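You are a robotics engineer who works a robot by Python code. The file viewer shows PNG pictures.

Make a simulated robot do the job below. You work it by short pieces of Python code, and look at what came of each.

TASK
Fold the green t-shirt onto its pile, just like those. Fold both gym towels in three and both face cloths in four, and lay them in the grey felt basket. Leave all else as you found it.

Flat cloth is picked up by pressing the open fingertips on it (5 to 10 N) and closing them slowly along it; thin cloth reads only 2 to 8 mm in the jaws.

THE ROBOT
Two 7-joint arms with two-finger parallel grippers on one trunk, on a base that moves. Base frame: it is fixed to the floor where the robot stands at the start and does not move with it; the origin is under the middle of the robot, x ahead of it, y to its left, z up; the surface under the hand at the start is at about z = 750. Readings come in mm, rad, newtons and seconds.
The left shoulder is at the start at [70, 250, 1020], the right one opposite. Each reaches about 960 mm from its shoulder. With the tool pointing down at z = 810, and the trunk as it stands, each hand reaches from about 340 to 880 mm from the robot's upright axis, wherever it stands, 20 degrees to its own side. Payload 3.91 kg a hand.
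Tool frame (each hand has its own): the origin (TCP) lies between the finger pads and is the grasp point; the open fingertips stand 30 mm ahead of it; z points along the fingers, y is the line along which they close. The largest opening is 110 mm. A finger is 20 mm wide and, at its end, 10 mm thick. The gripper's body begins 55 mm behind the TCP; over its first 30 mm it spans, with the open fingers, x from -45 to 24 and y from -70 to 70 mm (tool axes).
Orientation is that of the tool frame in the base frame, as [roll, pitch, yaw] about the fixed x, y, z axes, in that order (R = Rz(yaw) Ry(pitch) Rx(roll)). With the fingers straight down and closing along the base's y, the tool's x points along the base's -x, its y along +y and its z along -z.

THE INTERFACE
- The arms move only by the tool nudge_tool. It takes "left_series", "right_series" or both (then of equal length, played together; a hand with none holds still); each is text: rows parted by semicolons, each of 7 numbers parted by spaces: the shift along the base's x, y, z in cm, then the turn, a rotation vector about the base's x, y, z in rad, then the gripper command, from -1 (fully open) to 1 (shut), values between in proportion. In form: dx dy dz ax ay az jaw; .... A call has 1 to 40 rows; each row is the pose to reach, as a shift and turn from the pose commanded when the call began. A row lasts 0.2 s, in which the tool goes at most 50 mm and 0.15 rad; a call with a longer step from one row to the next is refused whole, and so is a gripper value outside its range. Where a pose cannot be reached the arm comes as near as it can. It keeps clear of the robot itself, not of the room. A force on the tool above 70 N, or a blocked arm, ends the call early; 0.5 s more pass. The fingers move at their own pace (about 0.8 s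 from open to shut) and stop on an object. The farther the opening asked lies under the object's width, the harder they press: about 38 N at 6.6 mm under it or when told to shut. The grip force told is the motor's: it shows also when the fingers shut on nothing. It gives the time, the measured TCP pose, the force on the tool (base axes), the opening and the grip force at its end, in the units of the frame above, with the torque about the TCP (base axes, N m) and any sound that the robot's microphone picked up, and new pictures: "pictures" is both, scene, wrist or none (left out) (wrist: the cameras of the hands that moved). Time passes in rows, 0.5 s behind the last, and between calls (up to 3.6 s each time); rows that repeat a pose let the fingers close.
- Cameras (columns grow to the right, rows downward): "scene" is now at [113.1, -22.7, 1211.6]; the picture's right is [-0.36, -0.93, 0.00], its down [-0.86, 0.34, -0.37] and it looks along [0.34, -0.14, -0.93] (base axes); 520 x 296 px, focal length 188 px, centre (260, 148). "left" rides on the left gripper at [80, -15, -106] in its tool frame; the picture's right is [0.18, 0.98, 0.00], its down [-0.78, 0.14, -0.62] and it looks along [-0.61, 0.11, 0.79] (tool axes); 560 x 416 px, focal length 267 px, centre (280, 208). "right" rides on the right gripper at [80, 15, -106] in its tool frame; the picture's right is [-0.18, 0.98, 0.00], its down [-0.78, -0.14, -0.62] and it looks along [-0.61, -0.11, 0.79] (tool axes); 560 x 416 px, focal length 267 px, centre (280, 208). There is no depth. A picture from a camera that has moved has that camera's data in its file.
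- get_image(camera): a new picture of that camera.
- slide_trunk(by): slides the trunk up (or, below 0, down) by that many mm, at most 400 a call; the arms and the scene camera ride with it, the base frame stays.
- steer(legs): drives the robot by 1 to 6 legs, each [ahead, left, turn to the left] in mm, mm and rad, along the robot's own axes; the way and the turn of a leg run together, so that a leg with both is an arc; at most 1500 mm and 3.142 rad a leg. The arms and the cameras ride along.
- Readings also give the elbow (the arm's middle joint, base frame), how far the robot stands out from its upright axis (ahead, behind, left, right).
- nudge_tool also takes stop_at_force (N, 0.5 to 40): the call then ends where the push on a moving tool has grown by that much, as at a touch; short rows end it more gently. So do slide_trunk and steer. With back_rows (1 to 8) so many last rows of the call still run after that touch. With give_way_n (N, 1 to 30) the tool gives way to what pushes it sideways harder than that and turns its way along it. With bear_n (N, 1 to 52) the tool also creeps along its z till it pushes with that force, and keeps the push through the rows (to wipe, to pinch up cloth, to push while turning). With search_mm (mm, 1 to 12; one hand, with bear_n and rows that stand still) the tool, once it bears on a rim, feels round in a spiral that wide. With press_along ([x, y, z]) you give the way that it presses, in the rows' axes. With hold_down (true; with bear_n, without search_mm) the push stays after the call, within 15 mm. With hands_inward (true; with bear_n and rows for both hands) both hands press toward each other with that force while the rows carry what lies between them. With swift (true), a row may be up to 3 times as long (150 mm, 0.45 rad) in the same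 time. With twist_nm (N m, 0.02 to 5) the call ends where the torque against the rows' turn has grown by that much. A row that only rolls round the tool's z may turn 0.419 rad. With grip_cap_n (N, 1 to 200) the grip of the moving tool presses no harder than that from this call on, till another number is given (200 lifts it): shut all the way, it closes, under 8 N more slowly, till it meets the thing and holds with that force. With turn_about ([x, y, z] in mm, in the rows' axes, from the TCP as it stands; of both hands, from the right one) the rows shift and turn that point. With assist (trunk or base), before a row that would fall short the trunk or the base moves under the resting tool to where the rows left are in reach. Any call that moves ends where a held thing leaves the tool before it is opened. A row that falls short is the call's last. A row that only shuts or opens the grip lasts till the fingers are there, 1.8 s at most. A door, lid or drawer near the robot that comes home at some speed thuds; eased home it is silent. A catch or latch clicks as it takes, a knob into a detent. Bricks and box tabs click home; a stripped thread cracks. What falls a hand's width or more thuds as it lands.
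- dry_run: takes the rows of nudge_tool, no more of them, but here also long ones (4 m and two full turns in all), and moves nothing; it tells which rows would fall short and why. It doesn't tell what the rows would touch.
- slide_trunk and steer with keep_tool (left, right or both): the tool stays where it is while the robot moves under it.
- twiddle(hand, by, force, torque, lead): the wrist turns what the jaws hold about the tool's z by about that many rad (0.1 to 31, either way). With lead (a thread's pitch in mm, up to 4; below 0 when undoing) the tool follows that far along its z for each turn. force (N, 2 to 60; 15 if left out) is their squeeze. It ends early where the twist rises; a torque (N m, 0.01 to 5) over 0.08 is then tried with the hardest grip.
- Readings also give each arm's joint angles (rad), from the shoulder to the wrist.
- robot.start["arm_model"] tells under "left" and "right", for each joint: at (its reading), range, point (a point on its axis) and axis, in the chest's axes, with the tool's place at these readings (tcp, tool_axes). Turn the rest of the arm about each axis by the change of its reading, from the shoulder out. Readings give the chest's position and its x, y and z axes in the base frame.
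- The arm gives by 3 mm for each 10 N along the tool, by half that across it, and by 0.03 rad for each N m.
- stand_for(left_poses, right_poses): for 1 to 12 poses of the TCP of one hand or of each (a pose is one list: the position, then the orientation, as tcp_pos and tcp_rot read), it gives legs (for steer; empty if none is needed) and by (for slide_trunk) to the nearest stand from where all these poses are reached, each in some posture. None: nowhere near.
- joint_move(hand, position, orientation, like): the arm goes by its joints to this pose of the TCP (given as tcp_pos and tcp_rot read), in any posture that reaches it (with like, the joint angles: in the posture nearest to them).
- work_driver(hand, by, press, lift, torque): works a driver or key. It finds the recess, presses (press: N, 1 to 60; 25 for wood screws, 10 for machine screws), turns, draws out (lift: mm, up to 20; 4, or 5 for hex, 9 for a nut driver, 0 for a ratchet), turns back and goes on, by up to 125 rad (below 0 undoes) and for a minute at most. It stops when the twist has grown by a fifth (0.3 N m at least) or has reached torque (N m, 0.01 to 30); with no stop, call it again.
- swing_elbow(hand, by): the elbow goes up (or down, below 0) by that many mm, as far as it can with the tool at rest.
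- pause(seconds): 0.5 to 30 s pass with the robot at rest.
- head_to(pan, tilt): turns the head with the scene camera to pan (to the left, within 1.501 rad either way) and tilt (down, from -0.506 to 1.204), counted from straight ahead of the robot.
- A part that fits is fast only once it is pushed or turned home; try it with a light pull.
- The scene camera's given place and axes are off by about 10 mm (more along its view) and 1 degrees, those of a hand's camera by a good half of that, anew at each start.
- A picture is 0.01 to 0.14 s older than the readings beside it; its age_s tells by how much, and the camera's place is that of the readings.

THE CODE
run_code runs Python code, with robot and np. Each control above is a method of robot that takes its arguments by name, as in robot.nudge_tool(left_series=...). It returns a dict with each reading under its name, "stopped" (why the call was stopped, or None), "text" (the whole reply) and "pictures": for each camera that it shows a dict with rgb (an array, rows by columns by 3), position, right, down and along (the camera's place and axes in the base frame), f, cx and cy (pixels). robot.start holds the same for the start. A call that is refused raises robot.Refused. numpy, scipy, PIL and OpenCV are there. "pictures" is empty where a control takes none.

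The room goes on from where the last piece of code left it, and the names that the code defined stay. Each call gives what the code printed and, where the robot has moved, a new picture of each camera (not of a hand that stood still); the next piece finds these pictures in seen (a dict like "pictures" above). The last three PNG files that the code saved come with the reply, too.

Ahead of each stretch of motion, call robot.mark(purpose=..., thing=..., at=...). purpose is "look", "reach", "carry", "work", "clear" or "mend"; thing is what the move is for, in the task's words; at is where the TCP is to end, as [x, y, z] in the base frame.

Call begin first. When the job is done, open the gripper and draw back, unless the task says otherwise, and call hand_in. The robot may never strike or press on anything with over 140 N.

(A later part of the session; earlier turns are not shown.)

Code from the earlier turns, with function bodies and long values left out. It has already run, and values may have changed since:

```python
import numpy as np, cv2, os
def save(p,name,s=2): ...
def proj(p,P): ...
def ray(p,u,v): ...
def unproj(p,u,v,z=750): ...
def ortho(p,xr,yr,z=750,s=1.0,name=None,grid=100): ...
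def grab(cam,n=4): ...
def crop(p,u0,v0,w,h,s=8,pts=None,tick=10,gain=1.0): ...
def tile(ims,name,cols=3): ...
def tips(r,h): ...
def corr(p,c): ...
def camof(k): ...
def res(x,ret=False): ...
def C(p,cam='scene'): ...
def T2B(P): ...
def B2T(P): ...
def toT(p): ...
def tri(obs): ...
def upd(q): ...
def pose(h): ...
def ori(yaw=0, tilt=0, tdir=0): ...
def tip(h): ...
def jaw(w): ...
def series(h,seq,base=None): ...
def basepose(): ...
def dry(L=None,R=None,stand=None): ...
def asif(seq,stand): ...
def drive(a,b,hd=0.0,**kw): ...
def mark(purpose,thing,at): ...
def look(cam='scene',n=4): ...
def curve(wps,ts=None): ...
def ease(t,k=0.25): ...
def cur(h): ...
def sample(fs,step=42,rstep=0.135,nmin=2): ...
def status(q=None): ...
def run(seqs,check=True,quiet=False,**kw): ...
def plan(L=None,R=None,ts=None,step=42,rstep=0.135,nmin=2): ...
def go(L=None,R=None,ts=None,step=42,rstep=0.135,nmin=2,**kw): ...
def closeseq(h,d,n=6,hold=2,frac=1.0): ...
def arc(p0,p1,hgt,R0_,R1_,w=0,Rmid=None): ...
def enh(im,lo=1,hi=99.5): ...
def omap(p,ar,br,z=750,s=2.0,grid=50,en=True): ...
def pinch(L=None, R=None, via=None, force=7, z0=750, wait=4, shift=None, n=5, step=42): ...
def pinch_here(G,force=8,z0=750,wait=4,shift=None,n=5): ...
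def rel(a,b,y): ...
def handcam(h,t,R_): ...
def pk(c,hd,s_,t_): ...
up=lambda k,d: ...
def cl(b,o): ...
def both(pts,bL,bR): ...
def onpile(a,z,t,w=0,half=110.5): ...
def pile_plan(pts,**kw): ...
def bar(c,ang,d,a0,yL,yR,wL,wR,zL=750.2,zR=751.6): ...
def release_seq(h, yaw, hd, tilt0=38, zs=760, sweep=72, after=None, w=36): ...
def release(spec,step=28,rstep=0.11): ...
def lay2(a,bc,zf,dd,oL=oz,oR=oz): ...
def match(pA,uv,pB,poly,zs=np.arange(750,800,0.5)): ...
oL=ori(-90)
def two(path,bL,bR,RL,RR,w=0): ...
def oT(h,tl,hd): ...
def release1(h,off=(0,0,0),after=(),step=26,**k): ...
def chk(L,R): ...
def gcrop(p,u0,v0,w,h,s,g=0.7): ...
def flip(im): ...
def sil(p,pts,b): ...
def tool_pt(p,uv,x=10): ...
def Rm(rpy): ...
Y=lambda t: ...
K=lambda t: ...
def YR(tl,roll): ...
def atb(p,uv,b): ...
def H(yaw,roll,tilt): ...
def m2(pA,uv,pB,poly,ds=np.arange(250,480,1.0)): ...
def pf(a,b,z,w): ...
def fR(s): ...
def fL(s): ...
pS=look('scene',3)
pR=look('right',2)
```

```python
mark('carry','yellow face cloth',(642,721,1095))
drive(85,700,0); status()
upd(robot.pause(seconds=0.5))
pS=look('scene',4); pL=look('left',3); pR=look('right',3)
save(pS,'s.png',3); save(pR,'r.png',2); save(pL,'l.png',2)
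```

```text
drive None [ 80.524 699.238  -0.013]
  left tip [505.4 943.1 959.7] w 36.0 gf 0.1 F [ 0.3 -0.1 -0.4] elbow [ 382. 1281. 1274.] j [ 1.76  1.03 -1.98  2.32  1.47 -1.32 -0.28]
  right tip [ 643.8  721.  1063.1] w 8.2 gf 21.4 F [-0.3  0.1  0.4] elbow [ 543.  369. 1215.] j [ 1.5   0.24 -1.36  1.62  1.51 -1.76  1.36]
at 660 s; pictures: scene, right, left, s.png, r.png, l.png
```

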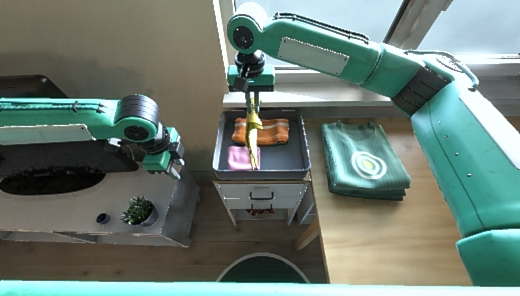

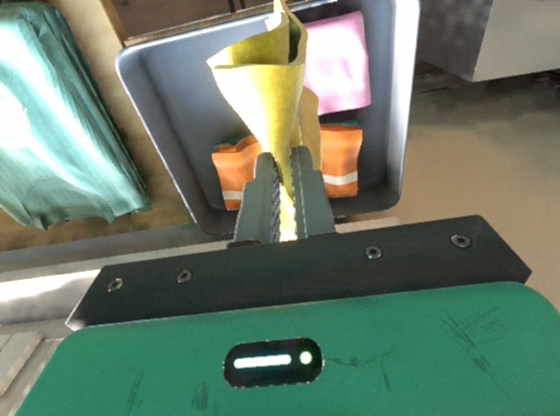

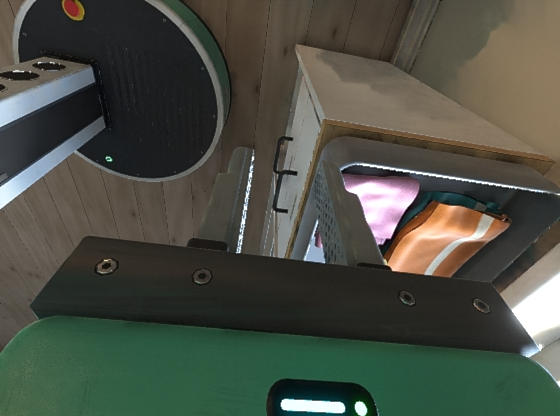

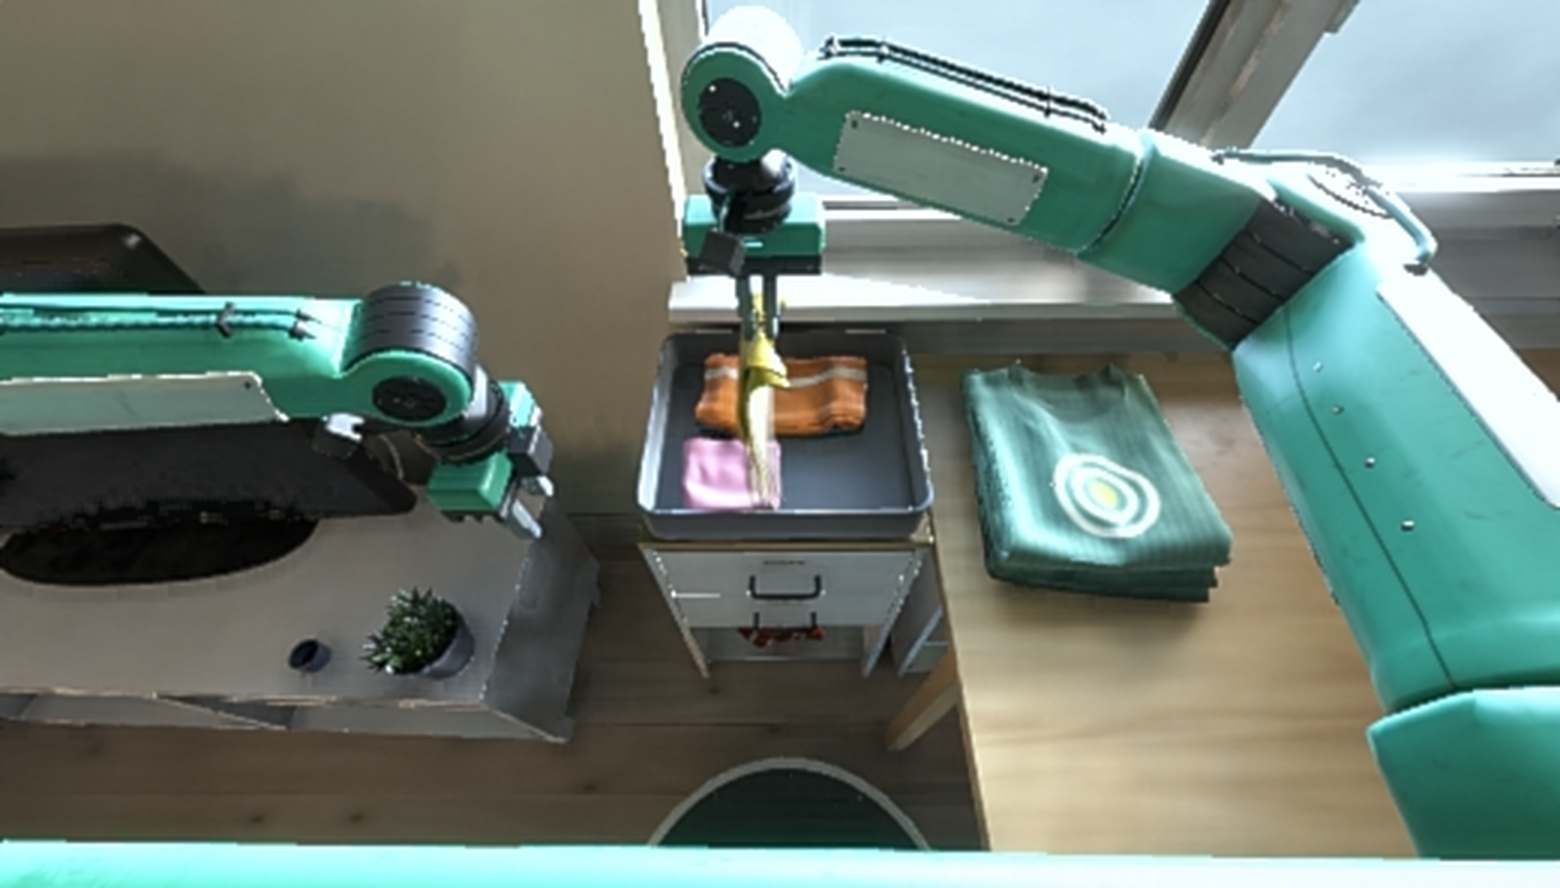

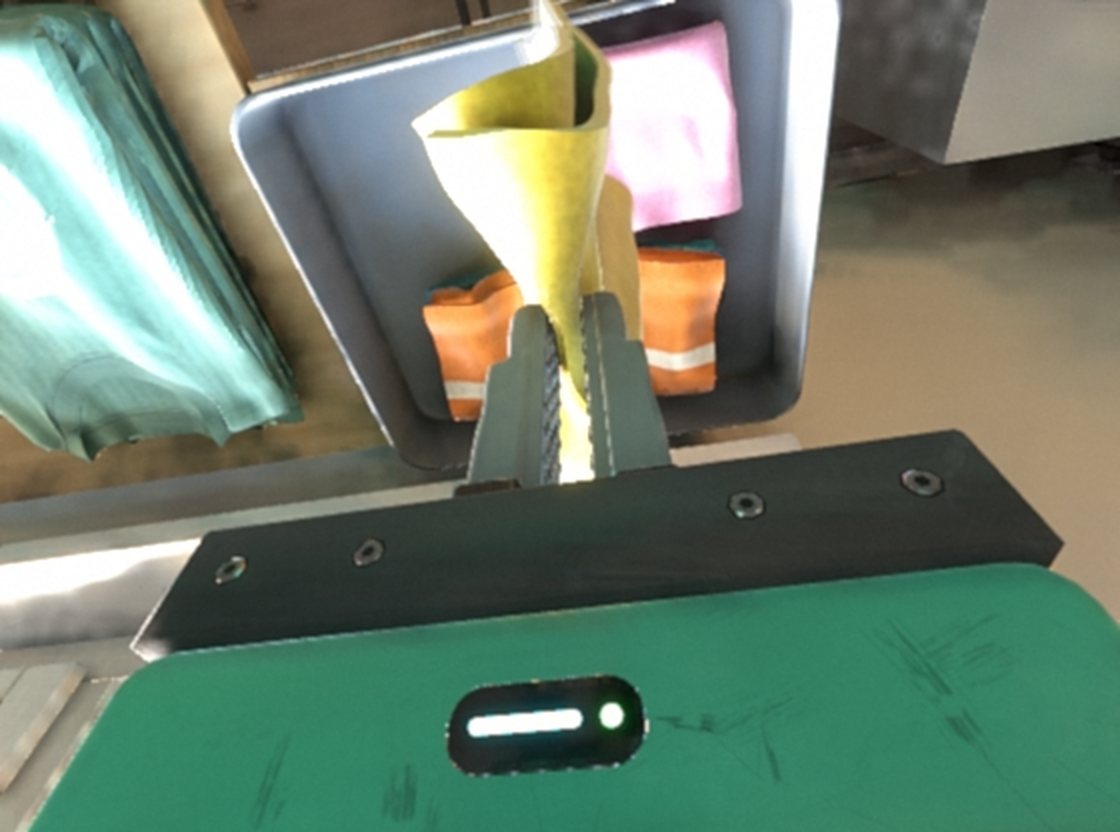

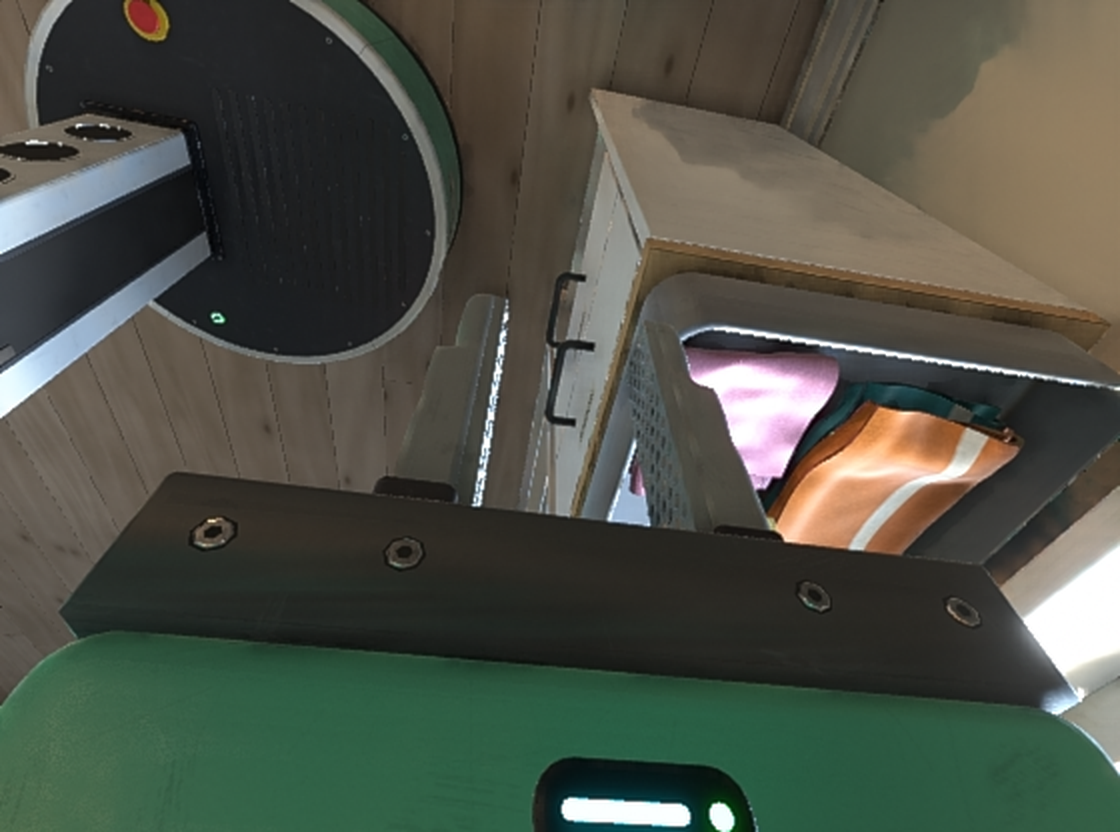

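```python
tile([omap(pS,(540,900),(480,910),z=760,s=2.2),omap(pR,(540,900),(480,910),z=760,s=2.2,en=False),omap(pS,(540,900),(480,910),z=820,s=2.2),omap(pR,(540,900),(480,910),z=820,s=2.2,en=False)],'t.png',2)
tile([gcrop(pS,220,105,80,80,11,0.8),gcrop(pR,230,0,110,110,8,1.3)],'u.png',2)
print(atb(pS,(253,169),720),atb(pS,(256,167),712))
```

```text
[ 473.  720. 1024.] [ 473.  712. 1034.]
at 660 s; pictures: t.png, u.png
```

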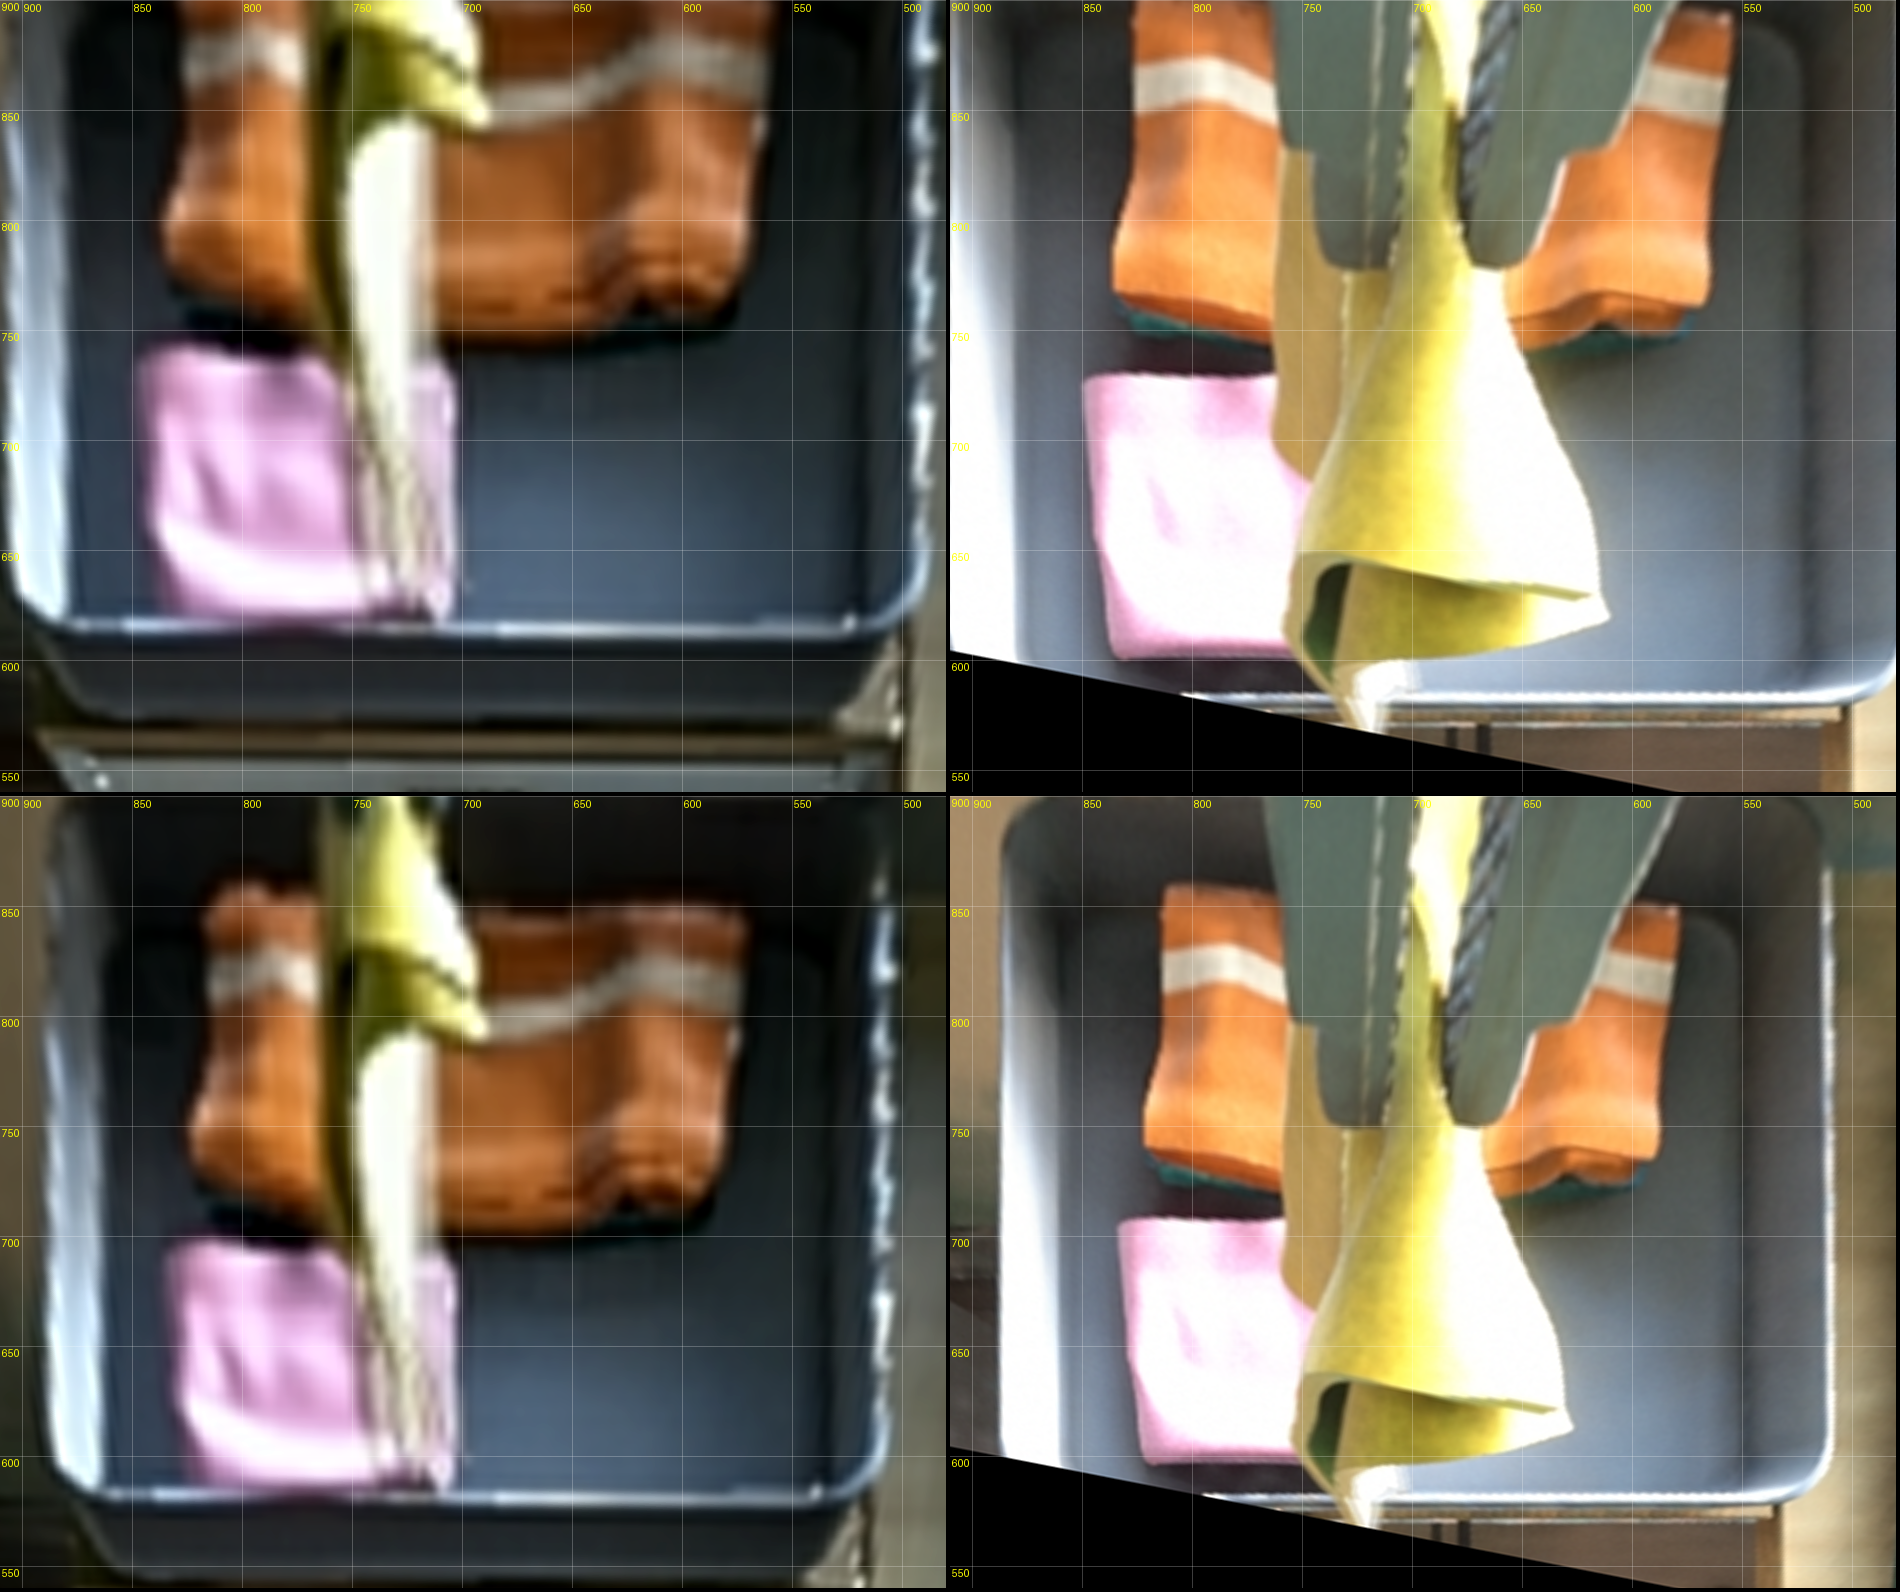

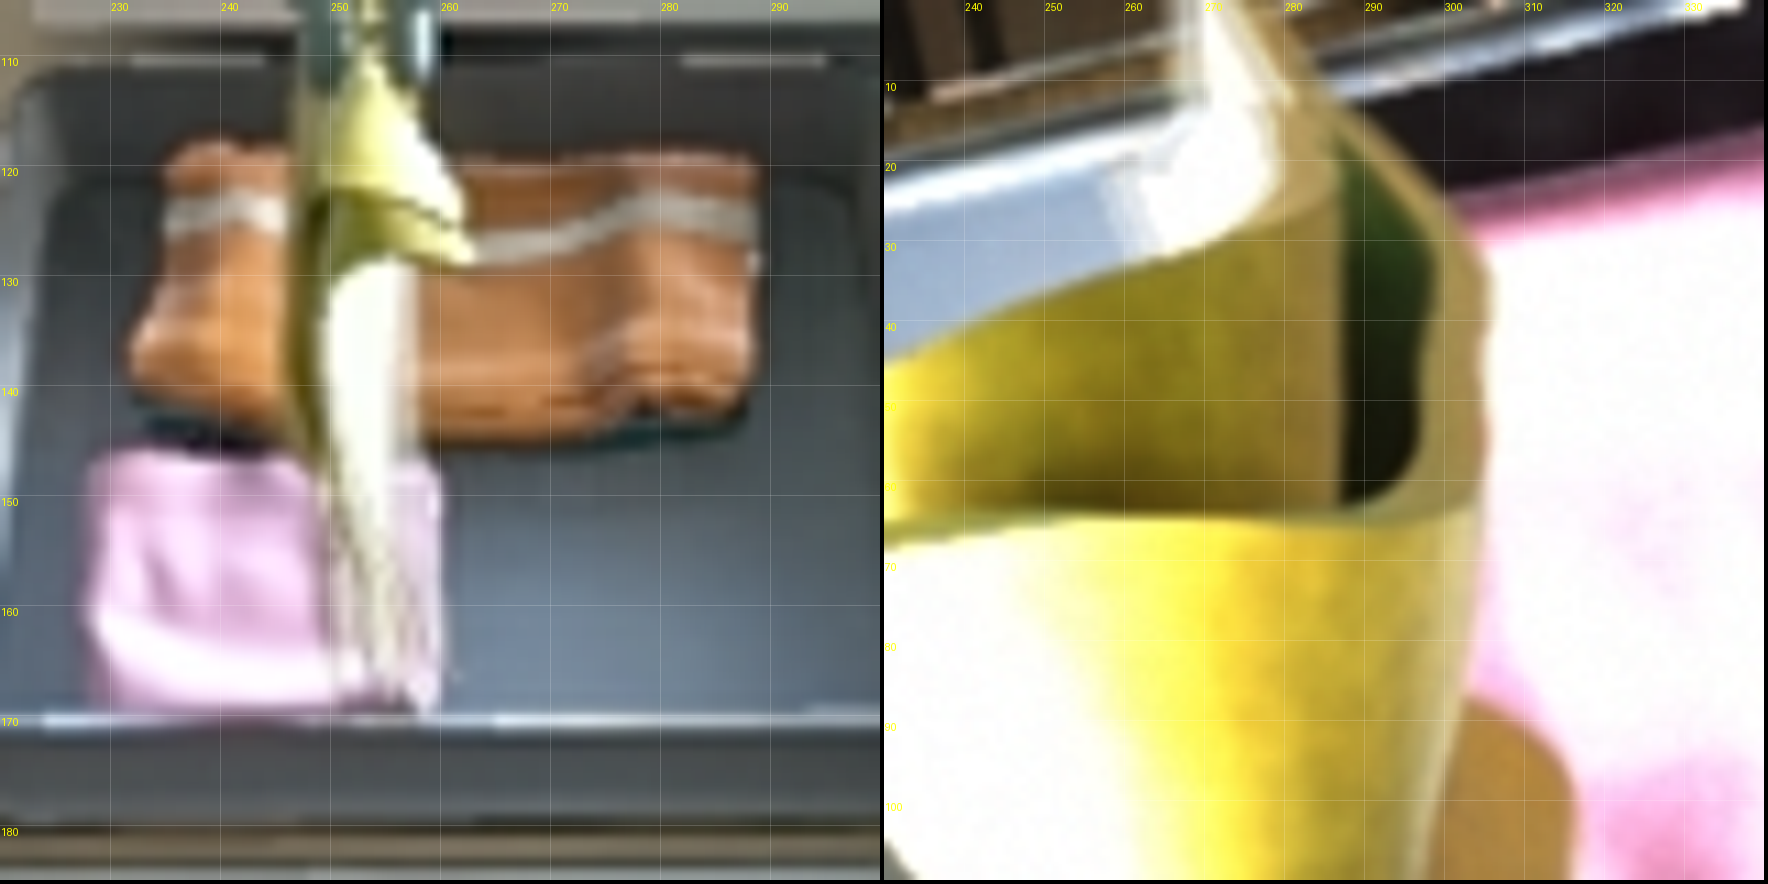

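```python
for z in (845,853,860):
    print(z,'near',unproj(pS,253,169,z).round(),unproj(pS,257,167,z).round(),'far',unproj(pS,247,145,z).round(),unproj(pR,308,92,z).round(),unproj(pR,315,100,z).round(),unproj(pR,272,-5,z).round())
A=664
path=[((A,722,1015),ori(-5),0),((A,700,968),ori(-5),0),((A,615,895),ori(-3),0),((A,528,838),ori(0),0)]
p=plan(R=path,step=24); print(len(p['right']),dry(None,p['right'])['text'])
back=[((A,560,832),K(-14),0)]
print(np.round(ori(0,14,-90)[:,2],2),np.round(K(14)[:,2],2))
```

```text
845 near [574. 729. 845.] [582. 715. 845.] far [684. 755. 845.] [667. 749. 845.] [678. 756. 845.] [564. 724. 845.]
853 near [570. 729. 853.] [578. 714. 853.] far [678. 754. 853.] [664. 748. 853.] [676. 756. 853.] [564. 724. 853.]
860 near [566. 728. 860.] [574. 714. 860.] far [672. 754. 860.] [662. 748. 860.] [673. 755. 860.] [564. 725. 860.]
19 every row is in reach
[ 0.   -0.24 -0.97] [ 0.   -0.24 -0.97]
at 662 s; pictures: scene
```

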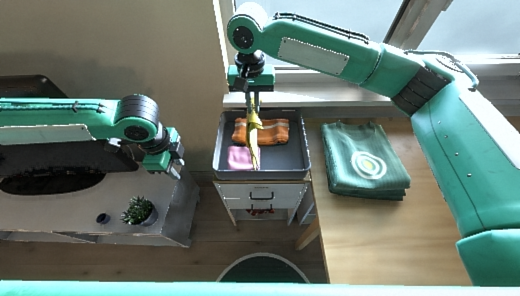

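```python
mark('work','yellow face cloth',(665,525,868))
go(R=[((670,706,1045),ori(-8,3,0),0),((670,684,995),ori(-9,3,0),0),((669,662,958),ori(-8,3,0),0),((667,595,893),ori(-4,2,0),0),((665,525,838),ori(0),0)],step=20)
pS=look('scene',4); pR=look('right',3)
tile([omap(pS,(560,800),(480,780),z=760,s=3),omap(pR,(560,800),(480,780),z=760,s=3,en=False)],'t.png',2)
```

```text
rows 23 t 667.1 {"right joints allow a turn about the tool's z of": [2.443, -4.014]}
  left tip [505.7 942.6 959.7] w 36.0 gf 0.0 F [ 0.4 -0.4 -0.2] elbow [ 382. 1281. 1274.] j [ 1.76  1.03 -1.98  2.32  1.47 -1.32 -0.28]
  right tip [664.9 524.4 838.3] w 8.2 gf 20.9 F [0.  0.3 0.3] elbow [ 458.  220. 1122.] j [ 1.2   0.65 -1.53  1.68  1.25 -1.42  1.03]
at 667 s; pictures: scene, right, t.png
```

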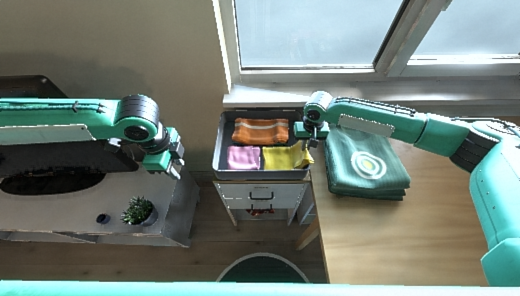

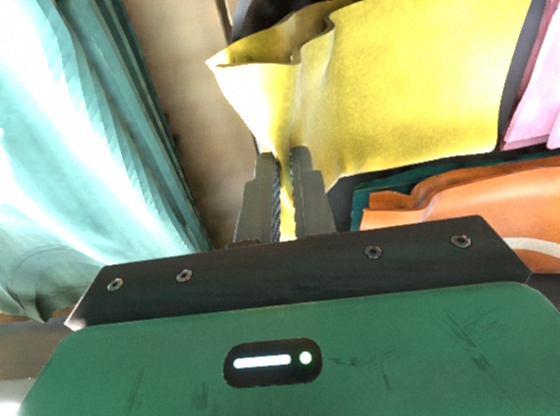

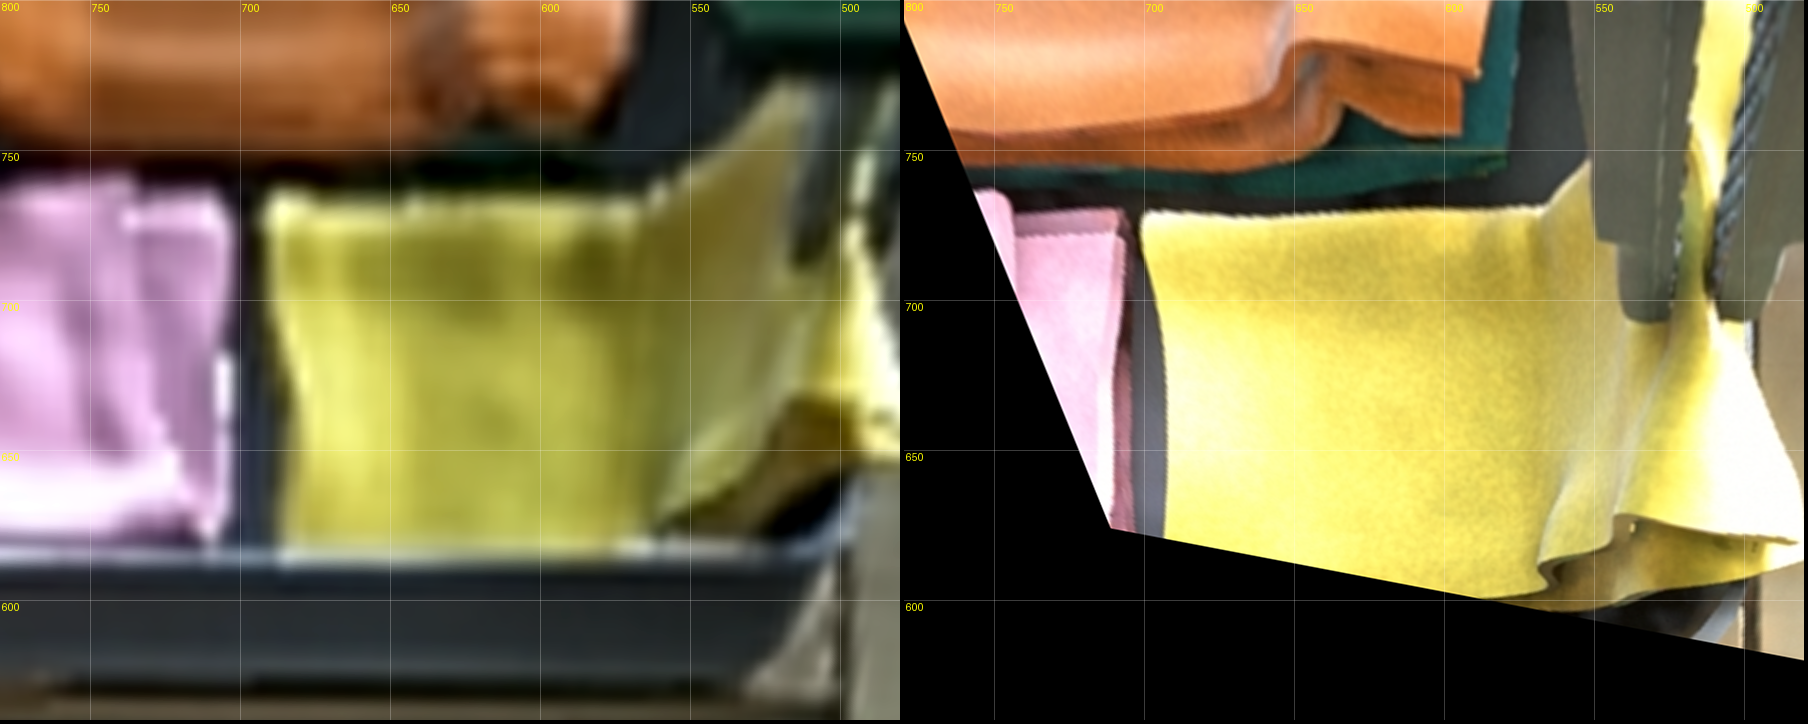

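```python
mark('work','yellow face cloth',(661,657,806))
go(R=[((663,562,836),K(14),0),((662,604,815),K(28),0),((661,639,783),K(38),0)],step=20,rstep=0.09)
pS=look('scene',4); pR=look('right',3)
tile([gcrop(pS,235,125,70,55,13,0.8),omap(pR,(560,800),(500,780),z=768,s=3,en=False)],'t.png',2)
s_,w_=release_seq('right',yaw=0,hd=90,zs=771,sweep=50)
for t,R,o in s_+w_: print(t.round(),np.round(R[:,2],2),o)
```

```text
rows 12 t 670.0 {"right joints allow a turn about the tool's z of": [1.92, -4.189]}
  left tip [505.6 943.  959.6] w 36.0 gf 0.0 F [ 0.3 -0.3 -0.3] elbow [ 382. 1281. 1274.] j [ 1.76  1.03 -1.98  2.32  1.47 -1.32 -0.28]
  right tip [660.6 639.7 783.2] w 7.8 gf 19.6 F [0.1 0.2 0.8] elbow [ 524.  454. 1092.] j [ 1.2   0.03 -1.8   1.18  1.09 -1.84  1.24]
[661. 642. 783.] [-0.   -0.62 -0.79] 0
[661. 643. 784.] [-0.  -0.6 -0.8] 14
[661. 645. 780.] [-0.   -0.57 -0.82] 26
[661. 649. 781.] [-0.   -0.5  -0.87] 36
[661. 649. 781.] [-0.   -0.5  -0.87] 36
[661. 672. 773.] [-0.   -0.17 -0.98] 36
[661. 690. 771.] [ 0.  0. -1.] 36
at 670 s; pictures: scene, right, t.png
```

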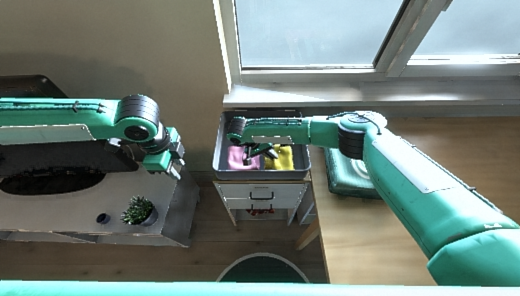

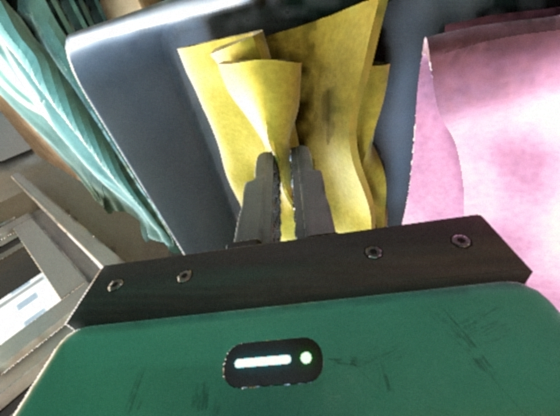

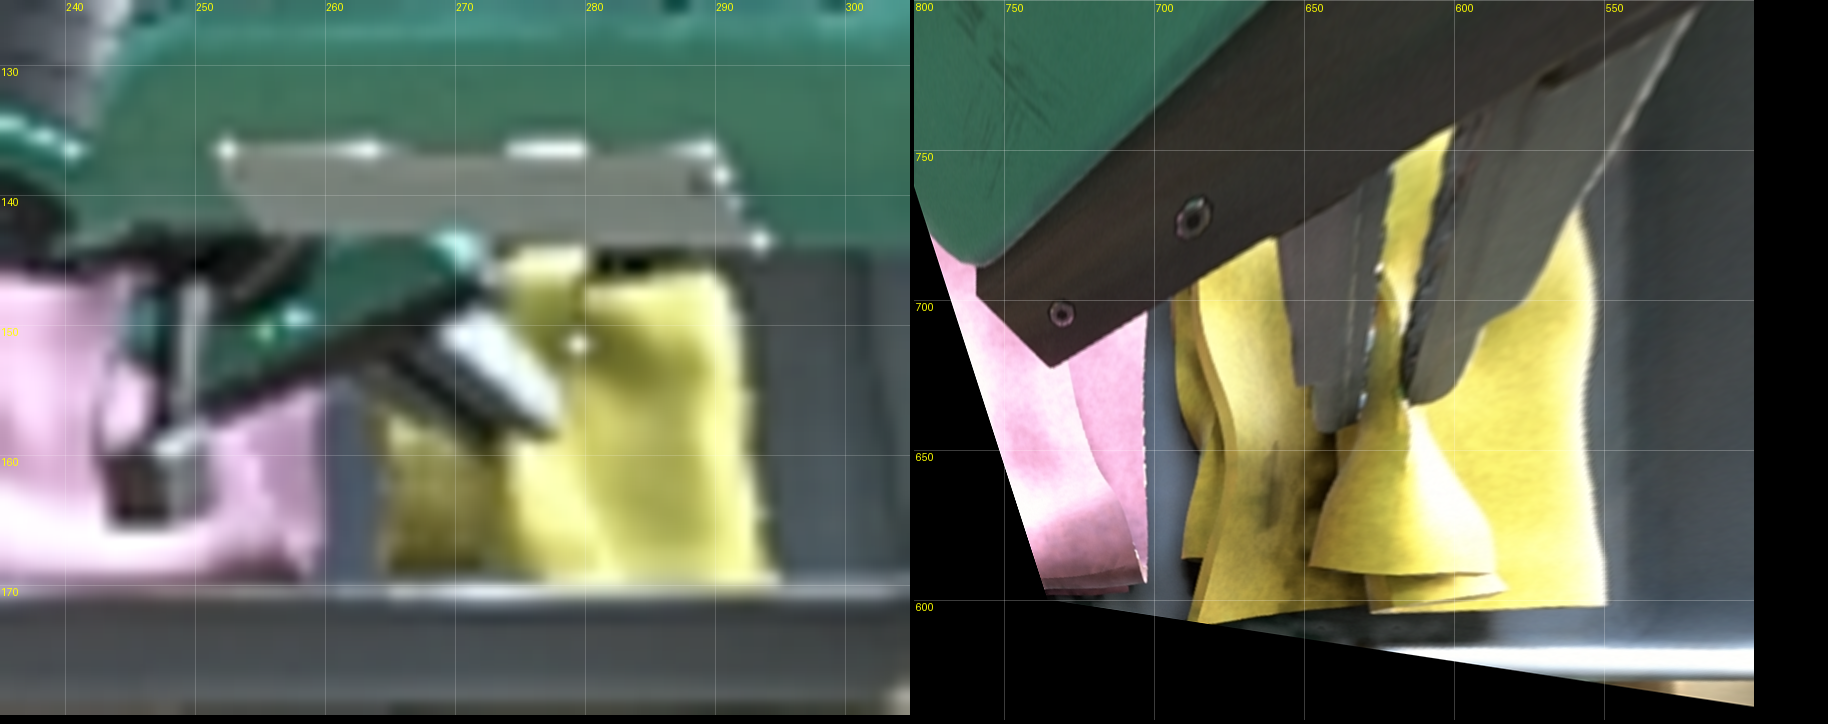

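```python
mark('clear','yellow face cloth',(650,660,950))
w_=[s_[-1],((661,669,774),K(9),36),((661,682,775),Y(6),36),((661,704,778),Y(18),36),((660,714,815),Y(14),36),((650,660,920),ori(0),60)]
run({'right':s_+sample({'right':curve(w_)},step=24,rstep=0.11)['right']})
pS=look('scene',4); pR=look('right',3)
tile([gcrop(pS,210,105,110,80,8,0.8),omap(pR,(560,900),(500,890),z=772,s=2.2,en=False)],'t.png',2)
```

```text
rows 25 t 675.4 {"right joints allow a turn about the tool's z of": [1.745, -4.189]}
  left tip [505.6 943.1 959.6] w 36.0 gf 0.0 F [ 0.4 -0.4 -0.3] elbow [ 382. 1281. 1274.] j [ 1.77  1.03 -1.98  2.32  1.47 -1.32 -0.28]
  right tip [650.4 660.3 919.9] w 59.8 gf 0.0 F [-0.3  0.2  0.4] elbow [ 515.  313. 1138.] j [ 1.3   0.39 -1.47  1.68  1.31 -1.59  1.26]
at 675 s; pictures: scene, right, t.png
```

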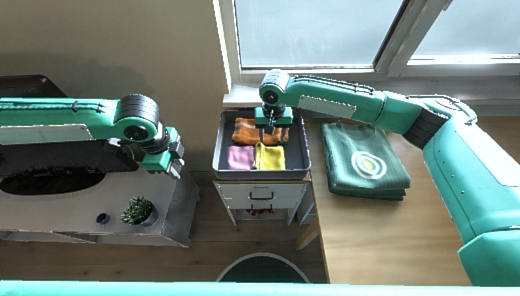

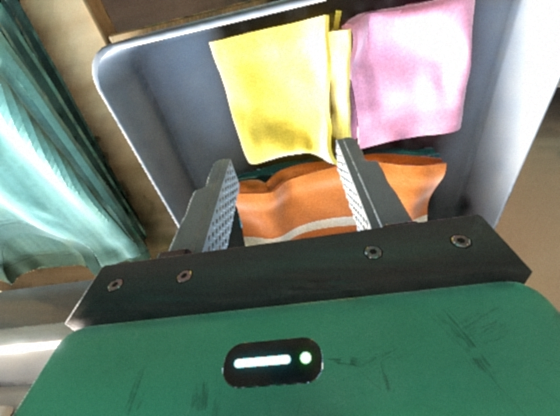

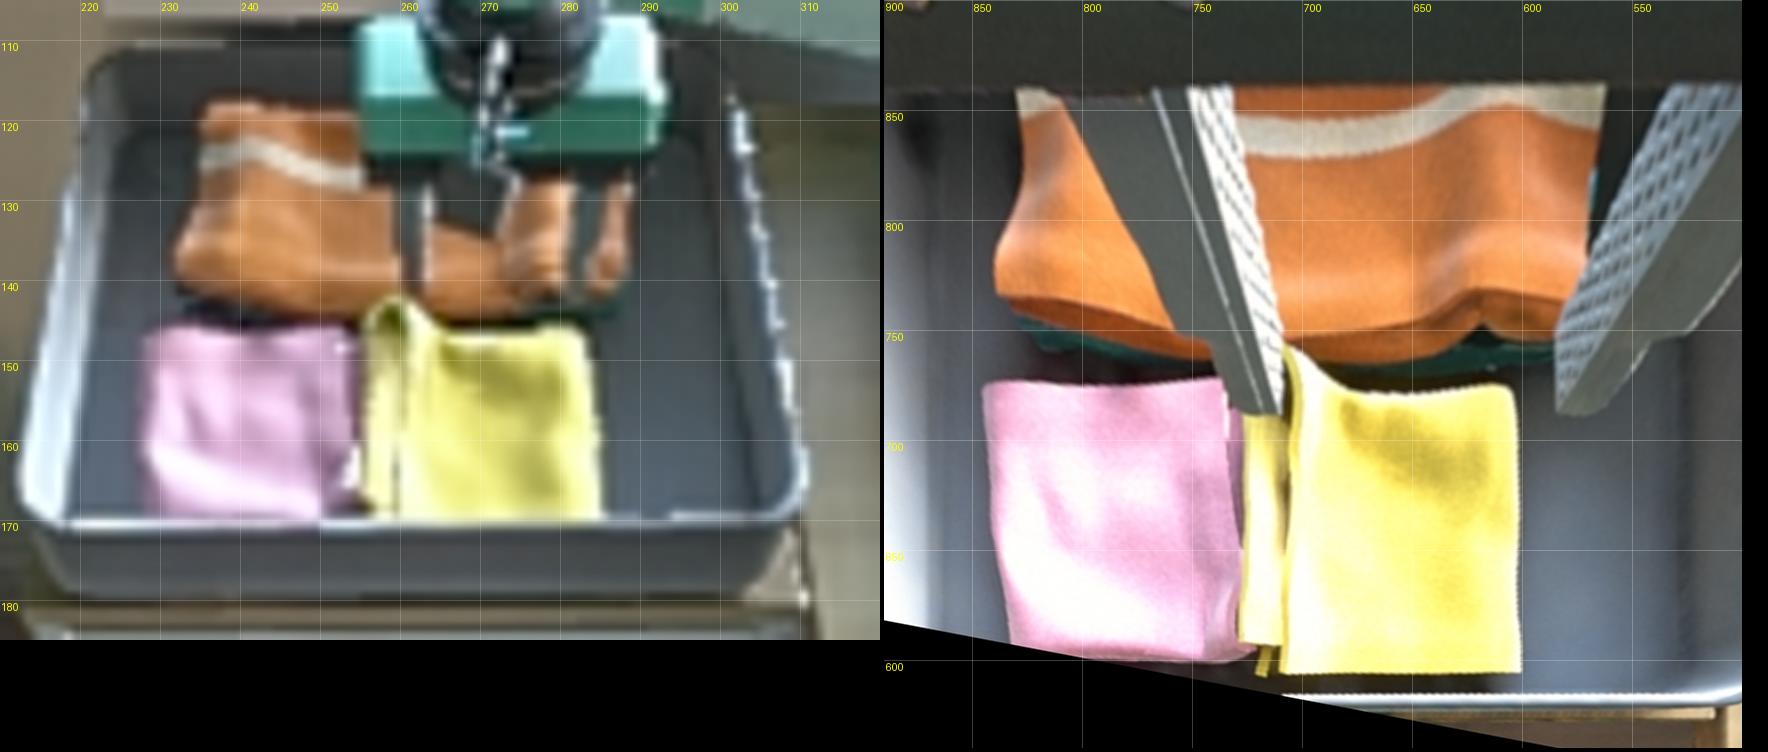

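```python
pR=look('right',8); pS=look('scene',8); pL=look('left',8)
tile([gcrop(pR,270,0,120,180,8,2.2),gcrop(pS,240,132,50,45,18,1.2)],'t.png',2)
save(pL,'l.png',3)
```

```text
at 675 s; pictures: t.png, l.png
```

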